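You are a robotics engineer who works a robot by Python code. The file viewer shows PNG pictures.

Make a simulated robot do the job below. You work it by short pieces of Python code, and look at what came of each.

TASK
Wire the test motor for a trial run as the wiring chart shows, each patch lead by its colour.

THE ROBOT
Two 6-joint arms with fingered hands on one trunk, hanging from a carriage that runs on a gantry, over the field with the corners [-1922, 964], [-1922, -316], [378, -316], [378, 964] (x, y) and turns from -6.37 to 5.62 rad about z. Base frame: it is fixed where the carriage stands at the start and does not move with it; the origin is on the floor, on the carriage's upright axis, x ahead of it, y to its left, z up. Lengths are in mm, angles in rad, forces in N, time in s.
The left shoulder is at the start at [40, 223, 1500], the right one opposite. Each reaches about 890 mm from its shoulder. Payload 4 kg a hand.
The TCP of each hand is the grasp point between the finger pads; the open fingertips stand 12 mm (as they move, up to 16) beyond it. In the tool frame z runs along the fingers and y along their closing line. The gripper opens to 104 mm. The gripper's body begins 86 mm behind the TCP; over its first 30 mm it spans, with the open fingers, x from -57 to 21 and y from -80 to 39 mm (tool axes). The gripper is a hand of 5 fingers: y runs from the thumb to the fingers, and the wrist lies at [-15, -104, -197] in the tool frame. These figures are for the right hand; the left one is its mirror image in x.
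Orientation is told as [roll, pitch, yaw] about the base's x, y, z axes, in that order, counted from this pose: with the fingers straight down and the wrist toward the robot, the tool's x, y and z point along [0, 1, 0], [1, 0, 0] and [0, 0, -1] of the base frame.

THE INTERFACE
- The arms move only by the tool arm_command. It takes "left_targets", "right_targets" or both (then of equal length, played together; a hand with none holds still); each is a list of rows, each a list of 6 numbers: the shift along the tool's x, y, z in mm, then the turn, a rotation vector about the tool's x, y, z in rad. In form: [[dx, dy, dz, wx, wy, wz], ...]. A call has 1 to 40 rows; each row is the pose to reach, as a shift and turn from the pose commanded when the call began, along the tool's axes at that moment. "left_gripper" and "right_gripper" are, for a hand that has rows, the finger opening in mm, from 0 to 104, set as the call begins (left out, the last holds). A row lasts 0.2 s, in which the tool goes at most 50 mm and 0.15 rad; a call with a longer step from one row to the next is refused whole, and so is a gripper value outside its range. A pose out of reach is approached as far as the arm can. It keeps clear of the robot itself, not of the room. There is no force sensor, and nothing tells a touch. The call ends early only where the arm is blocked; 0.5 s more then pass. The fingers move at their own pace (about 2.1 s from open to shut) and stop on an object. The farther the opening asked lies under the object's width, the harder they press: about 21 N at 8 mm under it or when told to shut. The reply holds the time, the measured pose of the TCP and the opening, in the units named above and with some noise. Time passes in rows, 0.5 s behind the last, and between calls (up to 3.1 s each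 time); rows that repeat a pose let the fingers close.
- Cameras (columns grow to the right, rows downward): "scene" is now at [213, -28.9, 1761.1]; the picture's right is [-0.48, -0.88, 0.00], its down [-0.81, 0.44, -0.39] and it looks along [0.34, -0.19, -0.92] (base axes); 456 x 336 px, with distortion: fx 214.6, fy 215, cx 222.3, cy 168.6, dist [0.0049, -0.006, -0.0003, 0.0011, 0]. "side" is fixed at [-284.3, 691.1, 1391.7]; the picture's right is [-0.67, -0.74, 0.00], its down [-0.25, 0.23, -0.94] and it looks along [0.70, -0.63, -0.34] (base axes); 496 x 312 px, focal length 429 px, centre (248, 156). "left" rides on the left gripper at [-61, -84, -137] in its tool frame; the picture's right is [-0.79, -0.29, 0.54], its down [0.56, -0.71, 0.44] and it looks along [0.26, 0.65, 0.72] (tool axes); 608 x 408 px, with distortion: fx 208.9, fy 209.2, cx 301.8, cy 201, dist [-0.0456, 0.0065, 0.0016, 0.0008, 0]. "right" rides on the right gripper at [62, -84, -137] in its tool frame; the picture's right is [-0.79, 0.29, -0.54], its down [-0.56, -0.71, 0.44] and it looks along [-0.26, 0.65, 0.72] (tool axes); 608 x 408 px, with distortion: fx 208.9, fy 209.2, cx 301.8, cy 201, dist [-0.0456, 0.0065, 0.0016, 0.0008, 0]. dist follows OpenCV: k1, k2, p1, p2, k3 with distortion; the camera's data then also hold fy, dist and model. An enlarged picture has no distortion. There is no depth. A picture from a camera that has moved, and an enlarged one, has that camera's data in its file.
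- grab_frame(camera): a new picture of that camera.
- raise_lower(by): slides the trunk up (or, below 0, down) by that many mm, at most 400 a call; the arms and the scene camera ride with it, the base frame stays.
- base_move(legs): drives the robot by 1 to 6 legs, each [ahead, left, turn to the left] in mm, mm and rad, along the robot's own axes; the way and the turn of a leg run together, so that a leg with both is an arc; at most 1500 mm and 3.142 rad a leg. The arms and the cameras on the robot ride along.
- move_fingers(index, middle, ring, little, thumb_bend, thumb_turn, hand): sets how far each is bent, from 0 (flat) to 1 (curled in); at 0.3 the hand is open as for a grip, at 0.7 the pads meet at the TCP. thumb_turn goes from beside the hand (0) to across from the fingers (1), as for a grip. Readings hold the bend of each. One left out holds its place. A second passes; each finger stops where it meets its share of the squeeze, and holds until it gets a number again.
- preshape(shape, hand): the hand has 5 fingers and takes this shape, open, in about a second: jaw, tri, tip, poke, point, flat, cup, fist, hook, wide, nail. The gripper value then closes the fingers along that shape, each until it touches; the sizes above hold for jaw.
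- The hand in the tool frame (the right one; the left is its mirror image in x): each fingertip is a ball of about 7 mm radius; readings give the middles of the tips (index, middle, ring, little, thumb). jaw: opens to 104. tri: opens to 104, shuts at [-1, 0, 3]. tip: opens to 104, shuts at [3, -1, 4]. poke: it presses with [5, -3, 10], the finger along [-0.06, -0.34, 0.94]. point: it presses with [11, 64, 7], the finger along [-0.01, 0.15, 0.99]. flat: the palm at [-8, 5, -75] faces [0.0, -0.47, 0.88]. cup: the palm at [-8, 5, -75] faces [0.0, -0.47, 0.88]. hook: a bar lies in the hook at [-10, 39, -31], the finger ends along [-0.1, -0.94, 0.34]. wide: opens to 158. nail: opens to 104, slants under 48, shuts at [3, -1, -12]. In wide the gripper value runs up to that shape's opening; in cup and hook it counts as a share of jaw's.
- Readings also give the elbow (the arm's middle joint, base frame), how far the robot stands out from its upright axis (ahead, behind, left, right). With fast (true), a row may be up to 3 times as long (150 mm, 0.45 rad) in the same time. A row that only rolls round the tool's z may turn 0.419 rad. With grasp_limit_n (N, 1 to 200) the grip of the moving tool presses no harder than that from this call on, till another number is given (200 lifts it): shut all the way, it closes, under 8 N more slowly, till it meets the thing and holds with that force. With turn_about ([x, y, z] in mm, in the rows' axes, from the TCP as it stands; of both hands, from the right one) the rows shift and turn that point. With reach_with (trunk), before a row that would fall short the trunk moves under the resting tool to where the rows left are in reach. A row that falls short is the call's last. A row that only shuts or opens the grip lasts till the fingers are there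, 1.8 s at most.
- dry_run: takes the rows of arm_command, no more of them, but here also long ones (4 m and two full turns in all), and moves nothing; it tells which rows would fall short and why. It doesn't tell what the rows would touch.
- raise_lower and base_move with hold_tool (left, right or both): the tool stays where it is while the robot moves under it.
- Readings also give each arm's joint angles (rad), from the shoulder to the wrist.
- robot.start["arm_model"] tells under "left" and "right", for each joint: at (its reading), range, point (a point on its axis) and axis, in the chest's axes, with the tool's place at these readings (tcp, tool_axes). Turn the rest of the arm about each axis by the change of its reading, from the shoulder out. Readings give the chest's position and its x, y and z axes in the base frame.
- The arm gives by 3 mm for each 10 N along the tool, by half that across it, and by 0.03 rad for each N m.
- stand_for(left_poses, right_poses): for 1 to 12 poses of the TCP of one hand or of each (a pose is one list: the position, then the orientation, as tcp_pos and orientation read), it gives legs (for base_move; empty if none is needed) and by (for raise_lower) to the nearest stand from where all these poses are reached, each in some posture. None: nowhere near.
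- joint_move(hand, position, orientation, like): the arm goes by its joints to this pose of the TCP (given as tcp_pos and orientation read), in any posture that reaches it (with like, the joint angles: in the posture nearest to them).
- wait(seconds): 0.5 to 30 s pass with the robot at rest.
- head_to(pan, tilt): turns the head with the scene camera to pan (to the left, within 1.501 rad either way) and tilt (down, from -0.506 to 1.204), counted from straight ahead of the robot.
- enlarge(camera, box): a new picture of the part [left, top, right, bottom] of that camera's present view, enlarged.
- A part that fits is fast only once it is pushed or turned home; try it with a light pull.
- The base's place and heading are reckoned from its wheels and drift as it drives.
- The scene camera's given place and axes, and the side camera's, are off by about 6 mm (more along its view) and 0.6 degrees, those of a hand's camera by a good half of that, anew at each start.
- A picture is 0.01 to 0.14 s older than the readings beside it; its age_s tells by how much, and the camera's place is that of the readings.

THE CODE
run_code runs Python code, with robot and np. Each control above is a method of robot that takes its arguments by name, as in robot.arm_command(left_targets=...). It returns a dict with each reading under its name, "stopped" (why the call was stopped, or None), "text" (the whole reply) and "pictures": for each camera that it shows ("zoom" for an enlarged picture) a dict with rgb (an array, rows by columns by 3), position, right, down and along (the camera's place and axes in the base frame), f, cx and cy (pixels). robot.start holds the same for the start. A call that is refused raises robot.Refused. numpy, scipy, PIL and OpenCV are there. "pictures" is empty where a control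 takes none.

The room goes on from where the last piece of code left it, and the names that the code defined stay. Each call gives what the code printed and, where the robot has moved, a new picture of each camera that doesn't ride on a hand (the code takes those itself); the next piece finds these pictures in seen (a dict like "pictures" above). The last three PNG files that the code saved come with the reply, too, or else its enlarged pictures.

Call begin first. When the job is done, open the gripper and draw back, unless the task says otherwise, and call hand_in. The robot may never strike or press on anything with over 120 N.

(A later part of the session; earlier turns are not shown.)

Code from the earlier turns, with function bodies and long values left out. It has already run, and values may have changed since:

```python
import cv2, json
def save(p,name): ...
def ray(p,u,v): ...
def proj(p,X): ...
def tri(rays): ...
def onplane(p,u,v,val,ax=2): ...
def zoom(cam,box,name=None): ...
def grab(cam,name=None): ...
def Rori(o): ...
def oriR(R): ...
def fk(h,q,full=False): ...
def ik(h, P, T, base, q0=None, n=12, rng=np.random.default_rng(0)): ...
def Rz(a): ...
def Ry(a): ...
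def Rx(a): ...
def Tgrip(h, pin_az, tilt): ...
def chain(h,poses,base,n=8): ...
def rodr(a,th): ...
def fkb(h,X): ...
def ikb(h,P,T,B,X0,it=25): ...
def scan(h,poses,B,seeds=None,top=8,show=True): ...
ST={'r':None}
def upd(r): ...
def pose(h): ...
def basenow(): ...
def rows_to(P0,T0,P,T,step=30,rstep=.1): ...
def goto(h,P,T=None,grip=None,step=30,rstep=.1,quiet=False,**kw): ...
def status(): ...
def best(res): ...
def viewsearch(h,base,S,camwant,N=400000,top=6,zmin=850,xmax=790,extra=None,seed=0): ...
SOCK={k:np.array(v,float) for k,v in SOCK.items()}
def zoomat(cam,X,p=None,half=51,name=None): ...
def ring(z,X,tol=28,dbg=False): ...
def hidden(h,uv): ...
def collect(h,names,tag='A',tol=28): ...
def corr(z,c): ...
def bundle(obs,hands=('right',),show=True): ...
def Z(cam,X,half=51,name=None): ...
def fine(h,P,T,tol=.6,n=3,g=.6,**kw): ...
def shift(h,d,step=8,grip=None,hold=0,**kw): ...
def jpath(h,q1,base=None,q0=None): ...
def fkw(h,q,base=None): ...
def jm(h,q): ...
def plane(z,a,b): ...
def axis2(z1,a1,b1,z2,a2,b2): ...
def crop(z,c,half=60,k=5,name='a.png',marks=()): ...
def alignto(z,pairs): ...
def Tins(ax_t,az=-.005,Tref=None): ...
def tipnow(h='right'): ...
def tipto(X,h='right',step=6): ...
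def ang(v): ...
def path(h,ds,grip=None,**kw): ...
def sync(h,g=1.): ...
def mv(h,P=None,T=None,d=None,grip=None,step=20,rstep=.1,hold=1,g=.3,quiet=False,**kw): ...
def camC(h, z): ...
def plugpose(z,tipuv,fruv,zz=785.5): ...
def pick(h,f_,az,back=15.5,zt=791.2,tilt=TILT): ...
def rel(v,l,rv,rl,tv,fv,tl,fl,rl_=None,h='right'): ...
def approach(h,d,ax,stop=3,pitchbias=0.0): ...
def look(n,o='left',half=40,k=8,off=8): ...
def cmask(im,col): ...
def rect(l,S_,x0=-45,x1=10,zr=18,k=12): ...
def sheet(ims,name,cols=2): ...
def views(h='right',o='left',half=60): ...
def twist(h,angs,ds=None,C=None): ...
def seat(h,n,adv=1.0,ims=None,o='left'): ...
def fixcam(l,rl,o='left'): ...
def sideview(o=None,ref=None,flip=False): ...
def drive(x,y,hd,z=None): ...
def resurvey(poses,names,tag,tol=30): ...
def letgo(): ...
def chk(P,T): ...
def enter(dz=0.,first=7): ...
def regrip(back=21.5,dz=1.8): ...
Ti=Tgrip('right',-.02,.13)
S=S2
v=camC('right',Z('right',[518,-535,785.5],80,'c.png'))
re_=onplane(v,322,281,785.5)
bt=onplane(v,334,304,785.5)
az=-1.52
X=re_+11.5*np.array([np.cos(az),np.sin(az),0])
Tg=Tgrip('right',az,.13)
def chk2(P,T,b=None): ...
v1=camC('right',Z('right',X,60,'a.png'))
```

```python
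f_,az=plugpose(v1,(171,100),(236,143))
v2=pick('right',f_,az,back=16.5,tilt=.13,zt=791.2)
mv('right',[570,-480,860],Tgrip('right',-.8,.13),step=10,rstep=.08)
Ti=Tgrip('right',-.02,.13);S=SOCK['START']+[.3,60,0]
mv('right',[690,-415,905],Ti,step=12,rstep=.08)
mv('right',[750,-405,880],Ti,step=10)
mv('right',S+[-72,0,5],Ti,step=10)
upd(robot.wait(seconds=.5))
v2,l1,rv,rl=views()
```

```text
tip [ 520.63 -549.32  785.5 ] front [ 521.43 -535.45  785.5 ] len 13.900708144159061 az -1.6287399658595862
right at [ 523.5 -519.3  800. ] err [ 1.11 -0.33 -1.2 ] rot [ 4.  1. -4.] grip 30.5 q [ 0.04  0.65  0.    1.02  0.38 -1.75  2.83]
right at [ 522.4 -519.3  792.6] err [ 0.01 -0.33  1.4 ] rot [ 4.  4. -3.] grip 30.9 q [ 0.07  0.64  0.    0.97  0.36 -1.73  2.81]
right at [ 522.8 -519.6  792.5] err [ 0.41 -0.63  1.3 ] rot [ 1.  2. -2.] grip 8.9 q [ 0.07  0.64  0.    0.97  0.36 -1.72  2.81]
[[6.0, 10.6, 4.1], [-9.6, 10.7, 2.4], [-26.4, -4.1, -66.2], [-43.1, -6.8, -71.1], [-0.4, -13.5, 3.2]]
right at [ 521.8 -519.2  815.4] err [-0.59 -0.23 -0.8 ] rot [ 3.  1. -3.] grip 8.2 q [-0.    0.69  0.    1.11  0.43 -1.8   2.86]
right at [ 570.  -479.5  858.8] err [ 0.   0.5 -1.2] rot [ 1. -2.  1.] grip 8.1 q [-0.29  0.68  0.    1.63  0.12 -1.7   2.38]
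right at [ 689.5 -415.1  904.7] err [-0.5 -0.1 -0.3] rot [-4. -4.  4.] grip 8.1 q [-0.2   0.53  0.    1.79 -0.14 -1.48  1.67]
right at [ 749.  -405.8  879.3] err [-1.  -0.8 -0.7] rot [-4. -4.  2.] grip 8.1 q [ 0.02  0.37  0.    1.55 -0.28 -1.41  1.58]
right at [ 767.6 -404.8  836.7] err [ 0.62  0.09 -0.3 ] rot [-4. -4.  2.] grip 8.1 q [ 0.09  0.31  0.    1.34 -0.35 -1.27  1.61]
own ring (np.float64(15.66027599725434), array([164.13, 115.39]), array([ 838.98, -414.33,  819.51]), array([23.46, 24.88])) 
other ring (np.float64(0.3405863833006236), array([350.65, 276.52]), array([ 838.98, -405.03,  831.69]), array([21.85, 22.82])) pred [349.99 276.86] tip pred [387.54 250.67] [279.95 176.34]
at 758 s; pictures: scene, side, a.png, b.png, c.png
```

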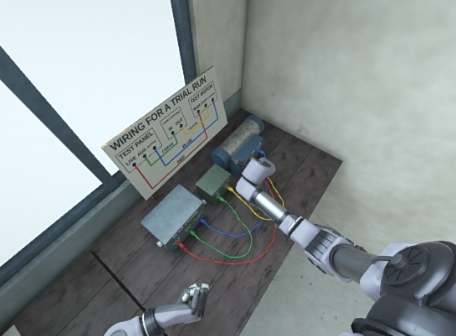

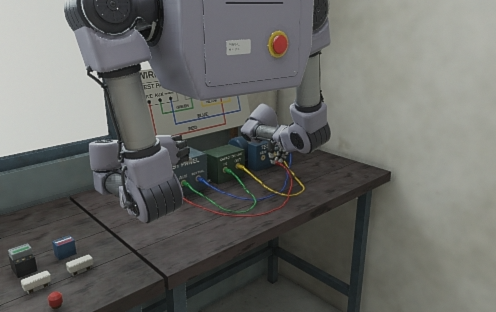

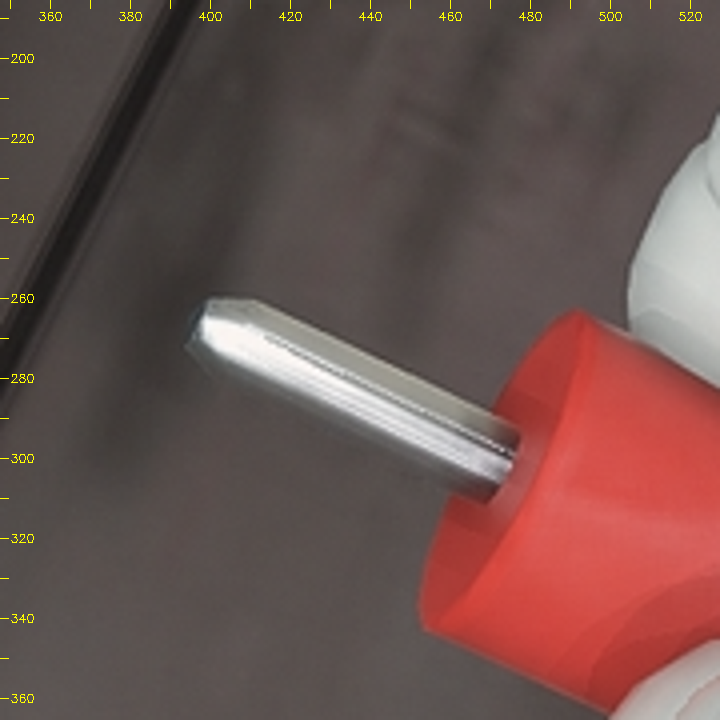

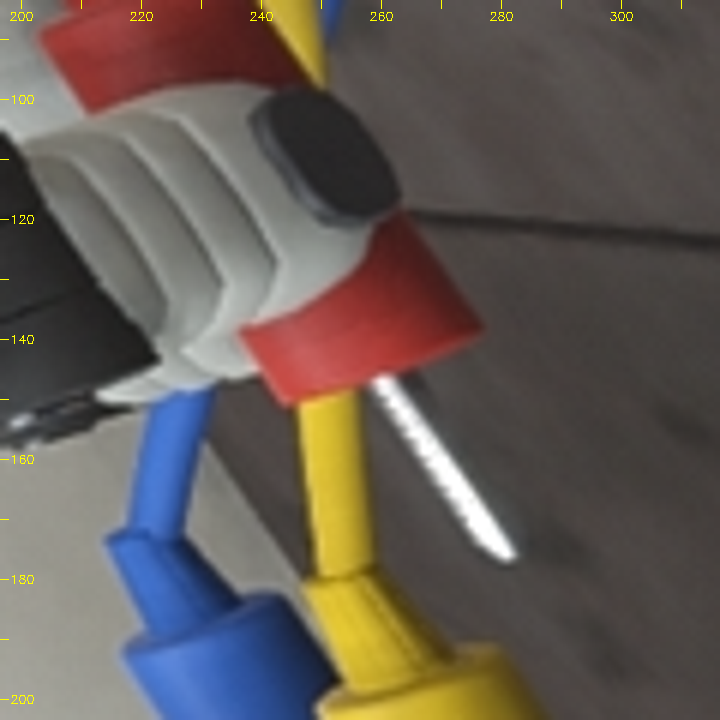

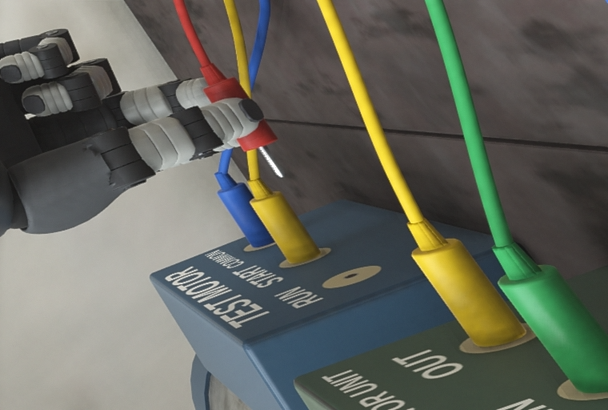

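```python
S2=onplane(v2,*rv[1],832.0);print(S2-S);S=S2
d,ax=rel(v2,l1,rv,rl,(396.5,267),(473,303),(282.7,176.3),(260.5,144.5),(219.5,83))
fixcam(l1,rl)
approach('right',d,ax,pitchbias=-.005)
sheet([sideview()],'a.png',1)
s1=Z('side',S,41);crop(s1,proj(s1,S),60,5,'b.png')
```

```text
[-2.18 -1.98  0.  ]
align res [[-0.0, -0.0]]
align res [[-0.0, -0.0]]
hole-tip [42.17 -5.54 -0.61] [0.0, 0.0] len 13.603352443472453 [0.1, 0.1] axis [0.999, 0.044, 0.021] tip in tool [26.59 -4.08  7.84]
align res [[-0.0, -0.0]]
right at [ 788.4 -409.1  837.2] err [-0.92 -0.16  0.18] rot [-3.  2.  4.] grip 7.6 q [ 0.2   0.28  0.    1.22 -0.38 -1.29  1.61]
right at [ 806.  -408.6  838.8] err [-0.32  0.42  1.78] rot [-3.  2.  4.] grip 7.9 q [ 0.26  0.27  0.    1.14 -0.4  -1.27  1.61]
at 760 s; pictures: scene, side, a.png, b.png
```

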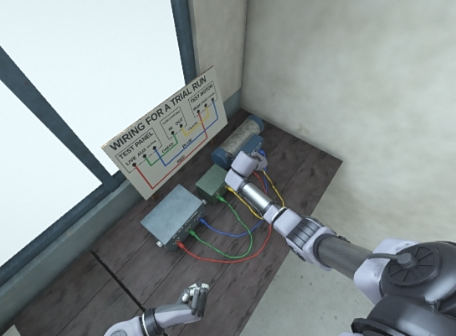

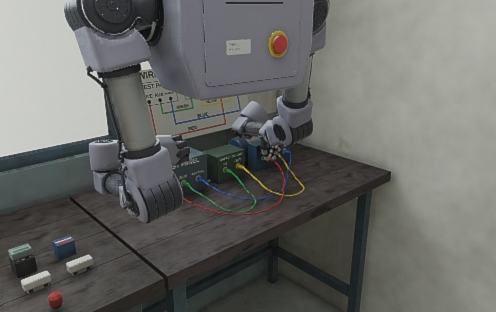

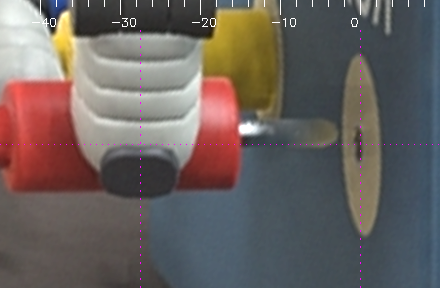

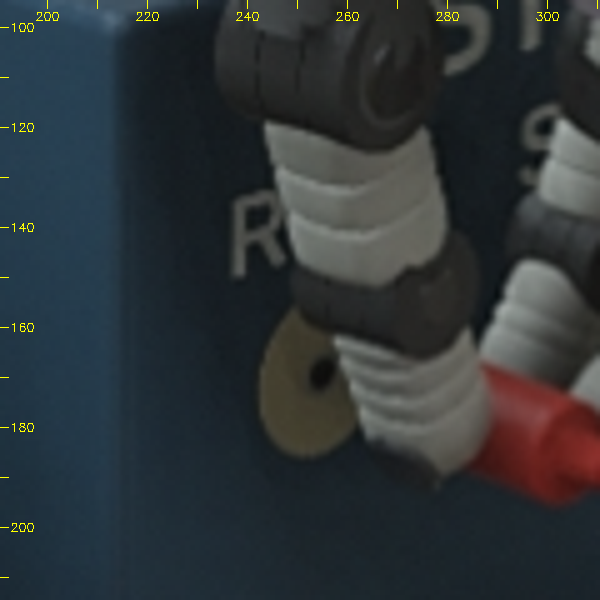

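```python
mv('right',d=[0,.4,-1.4],g=0,hold=1);im0=sideview()
ims=[im0]+enter(0,first=8);sheet(ims,'a.png')
```

```text
right at [ 806.6 -409.3  835.5] err [ 0.28 -0.68 -0.12] rot [-3.  4.  4.] grip 8.0 q [ 0.26  0.27  0.    1.13 -0.4  -1.27  1.61]
right at [ 813.6 -407.8  836.1] err [-0.72  0.82  0.48] rot [-1.  1.  6.] grip 8.9 q [ 0.28  0.26  0.    1.1  -0.41 -1.26  1.61]
right at [ 816.5 -408.5  836. ] err [-1.82  0.12  0.08] rot [-2.  4.  5.] grip 8.6 q [ 0.29  0.26  0.    1.09 -0.41 -1.25  1.61]
err [-2.12  0.42 -0.22] rot [-0.  5. -1.] grip 8.5
err [-1.92  0.62  0.38] rot [-5.  8.  1.] grip 7.8
at 770 s; pictures: scene, side, a.png
```

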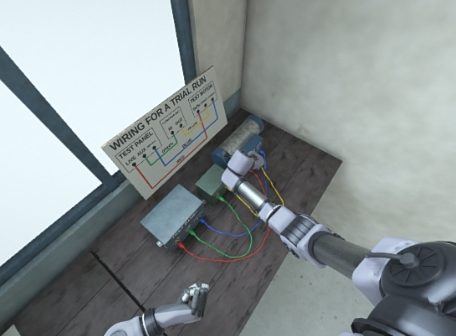

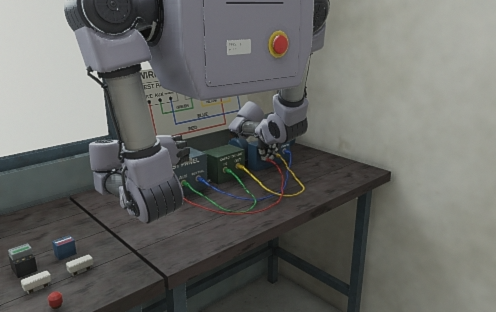

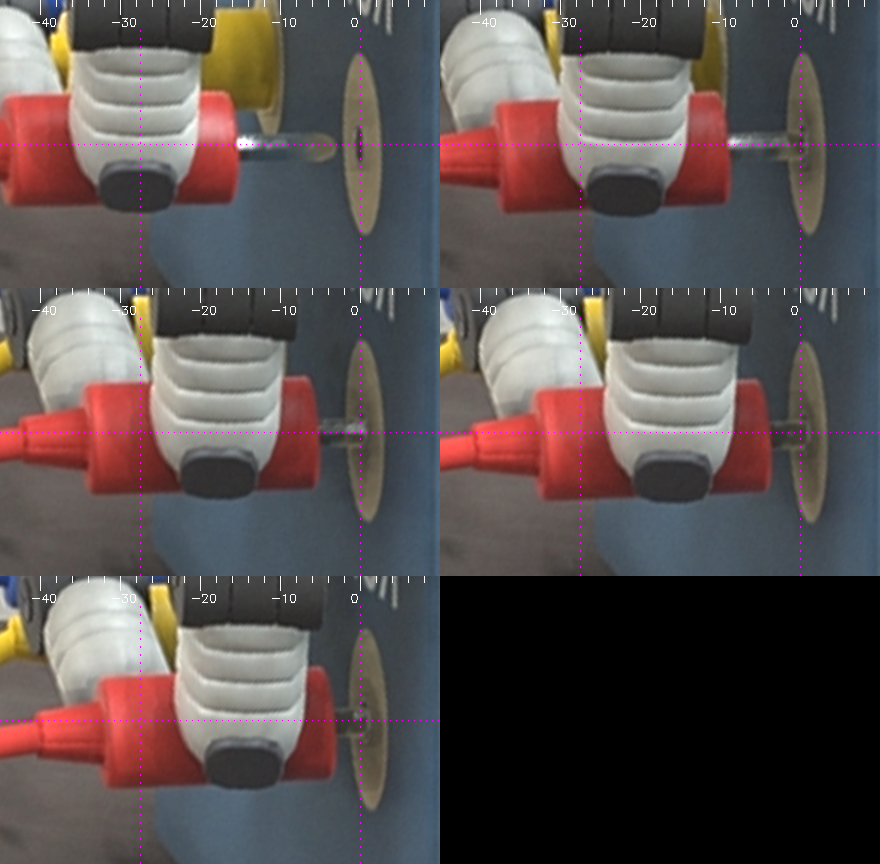

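```python
ims=regrip(back=22,dz=1.3)
mv('right',d=[0,0,.7],g=0,hold=0,quiet=True)
seat('right',6,adv=.95,ims=ims)
sheet(ims,'a.png')
```

```text
right at [ 814.9 -406.6  833.1] err [ 0.1   0.26 -0.2 ] rot [1. 5. 2.] grip 27.6 q [ 0.24  0.27  0.    1.15 -0.39 -1.19  1.59]
right at [ 815.  -406.2  832.9] err [ 0.17  0.58 -0.34] rot [1. 3. 1.] grip 9.9 q [ 0.24  0.27  0.    1.15 -0.39 -1.19  1.59]
[[6.6, 10.2, 3.5], [-10.5, 11.3, 2.3], [-27.4, -5.4, -65.6], [-42.2, -8.7, -68.7], [-0.5, -12.1, 2.1]]
right at [ 815.9 -406.5  834.1] err [-2.43  0.28 -0.34] rot [ 1.  6. -2.] grip 10.0 q [ 0.25  0.27  0.    1.14 -0.39 -1.2   1.59]
err [-3.98  0.28 -0.24] rot [1. 4. 0.] grip 9.6
err [-3.43 -0.72 -0.14] rot [-1.  2. -4.] grip 9.4
err [-3.48 -0.62 -2.24] rot [-1.  7.  1.] grip 9.3
err [-3.63  0.28 -0.04] rot [ 1.  7. -5.] grip 9.3
err [-3.78  0.68 -0.94] rot [3. 4. 0.] grip 9.3
err [-2.83  1.58  1.66] rot [-0.  3.  2.] grip 9.1
at 797 s; pictures: scene, side, a.png
```

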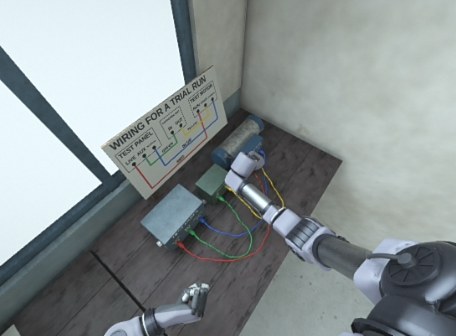

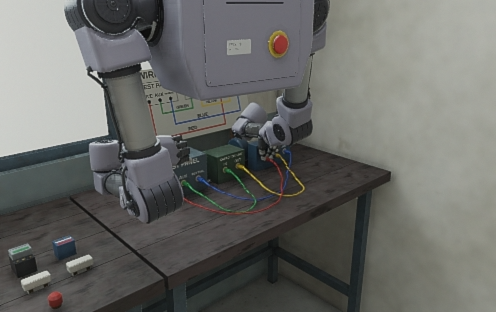

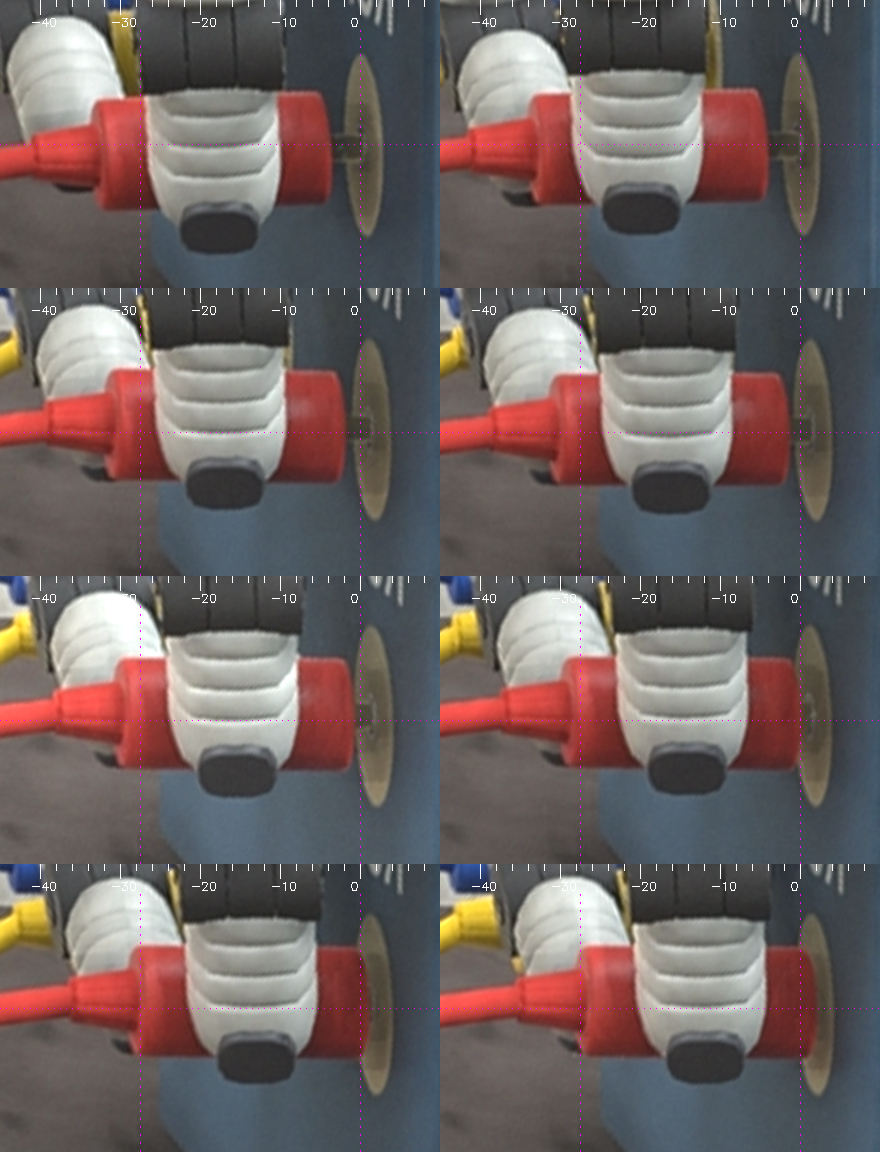

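```python
ims=[]
mv('right',d=[0,0,-.3],g=0,hold=0,quiet=True)
seat('right',3,adv=.55,ims=ims)
letgo();ims.append(sideview());sheet(ims,'a.png');SOCK['RUN']=S.copy()
tiles=[]
def inspect(keys,y):
    mv('right',[765,y,905],Tgrip('right',0,.15),step=20,quiet=True);upd(robot.wait(seconds=.5))
    for k in keys:
        z=Z('right',SOCK[k]-[10,0,0],51);u,v_=proj(z,SOCK[k]-[8,0,0]);im=np.asarray(z['rgb']).astype(np.uint8)
        u=int(np.clip(u,150,458));v_=int(np.clip(v_,130,280));t_=im[v_-130:v_+130,u-150:u+150].copy();cv2.putText(t_,k,(5,20),0,.7,(255,255,255),2);tiles.append(t_)
inspect(['COM','START','RUN'],-440);inspect(['OUT','IN'],-230)
sheet(tiles,'b.png',3)
```

```text
err [-3.48  0.68 -0.44] rot [-3.  5.  5.] grip 9.1
err [-1.73  0.48  0.46] rot [-4.  3. -3.] grip 8.6
err [-2.18  0.48  0.46] rot [-1.  3.  2.] grip 8.7
right at [ 812.4 -406.8  874.5] err [-2.28 -0.02 -0.34] rot [-0.  3.  1.] grip 28.4 q [ 0.21  0.3   0.    1.31 -0.34 -1.32  1.54]
at 817 s; pictures: scene, side, a.png, b.png
```

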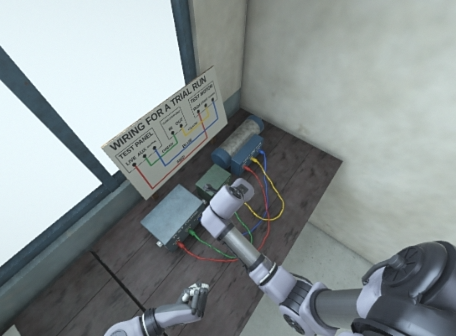

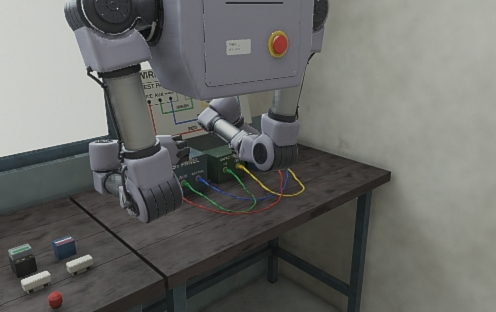

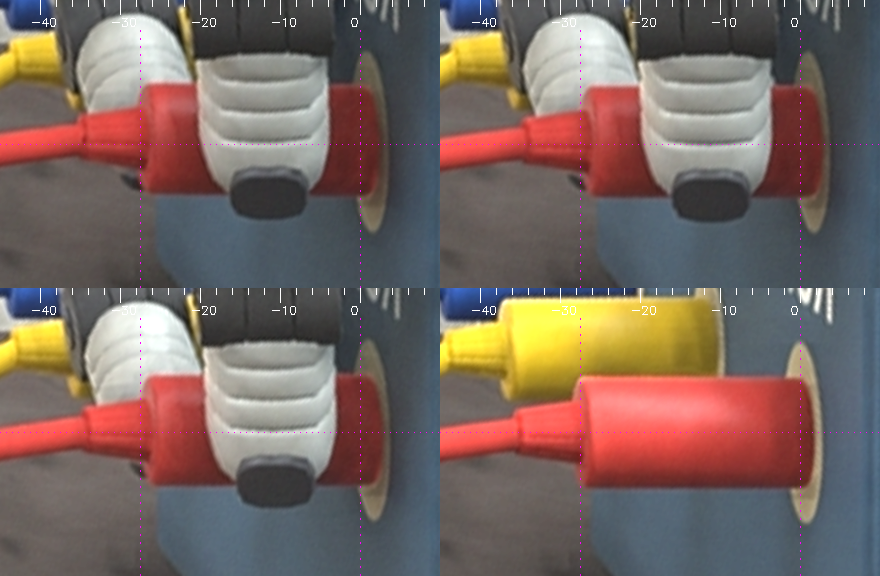

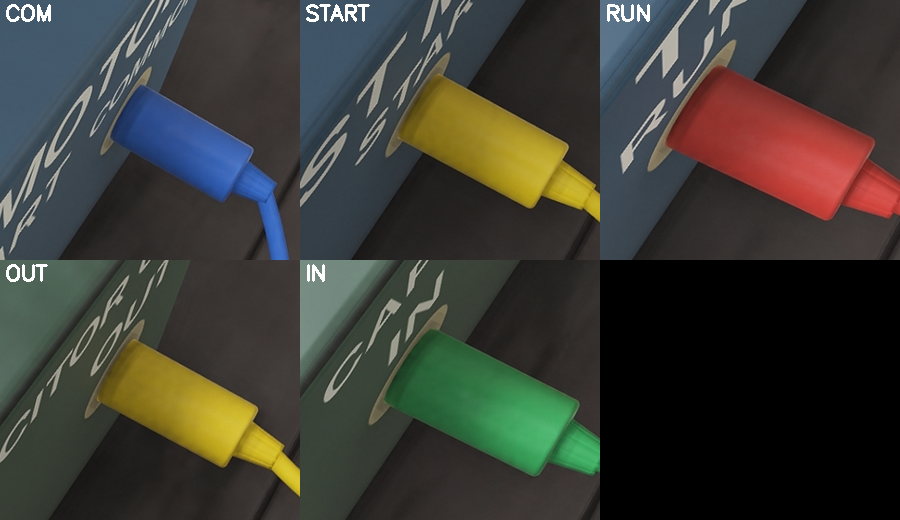

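```python
mv('right',[720,-260,960],step=20,quiet=True)
l=Z('left',SOCK['AUX']-[10,0,0],100,'a.png')
upd(robot.raise_lower(by=170))
upd(robot.base_move(legs=[[-200,0,0]]))
upd(robot.preshape(shape='jaw',hand='right'));upd(robot.preshape(shape='jaw',hand='left'))
upd(robot.head_to(pan=-.45,tilt=.95))
upd(robot.wait(seconds=8));status();print(ST['r']['left_grip_width'],ST['r']['right_grip_width'])
h1=Z('scene',[780,-250,830],75,'b.png')
s1=zoom('side',[140,130,320,230],'c.png')
```

```text
base [ 171.3  167.9 1554.5   -0.1] out [433.0, 94.0, 287.0, 448.0] t 833.4
left [463.0, 76.5, 1178.4] [1.48, -0.049, -2.87] 97.2 [-0.157, -0.162, 0.0, 1.597, -1.815, 1.843, -0.056] elb [202.7, 335.9, 1215.3]
right [520.0, -238.7, 1130.0] [0.149, 0.0, -1.572] 98.7 [-0.066, -0.01, 0.0, 1.993, -0.642, -1.676, 1.365] elb [196.4, -54.5, 1206.4]
97.2 98.7
at 834 s; pictures: scene, side, a.png, b.png, c.png
```

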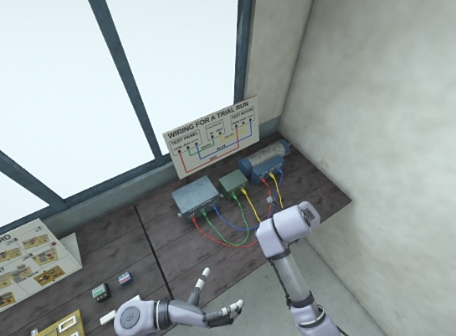

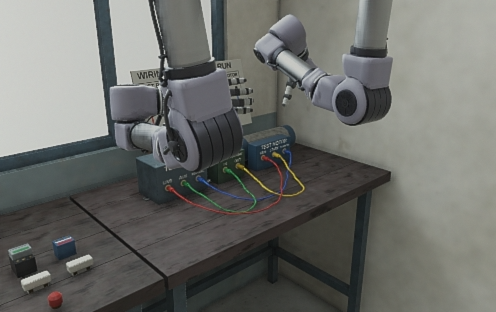

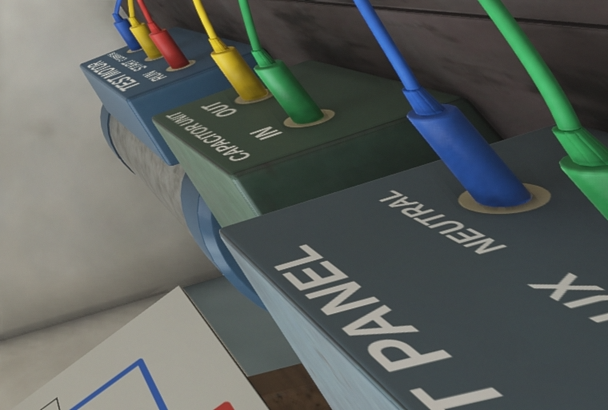

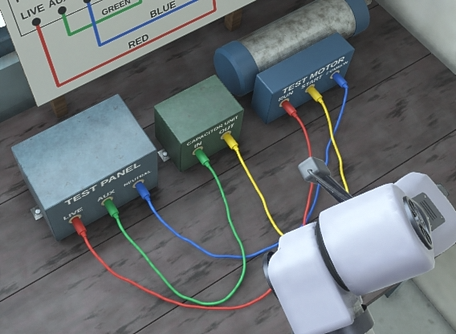

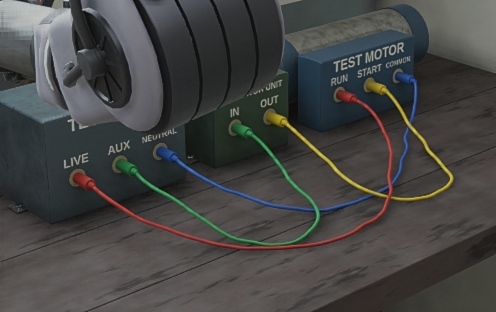

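```python
h1=Z('scene',SOCK['AUX']-[10,0,0],38,'a.png')
s1=Z('side',SOCK['AUX']-[10,0,0],41,'b.png')
l=Z('left',SOCK['AUX']-[10,0,0],51,'c.png')
```

```text
at 836 s; pictures: a.png, b.png, c.png
```

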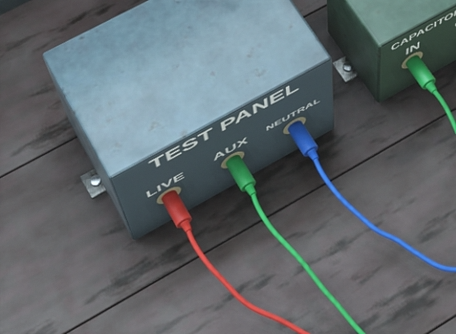

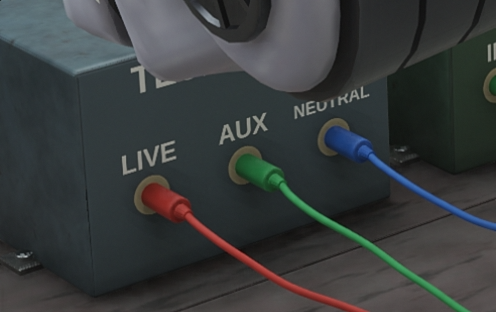

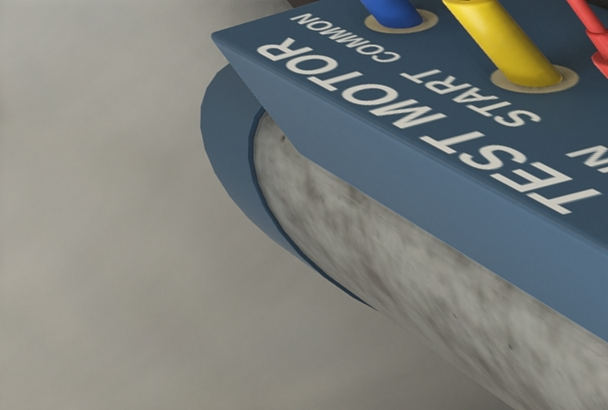

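Request:
hand_in()

```text
Handed in.
```

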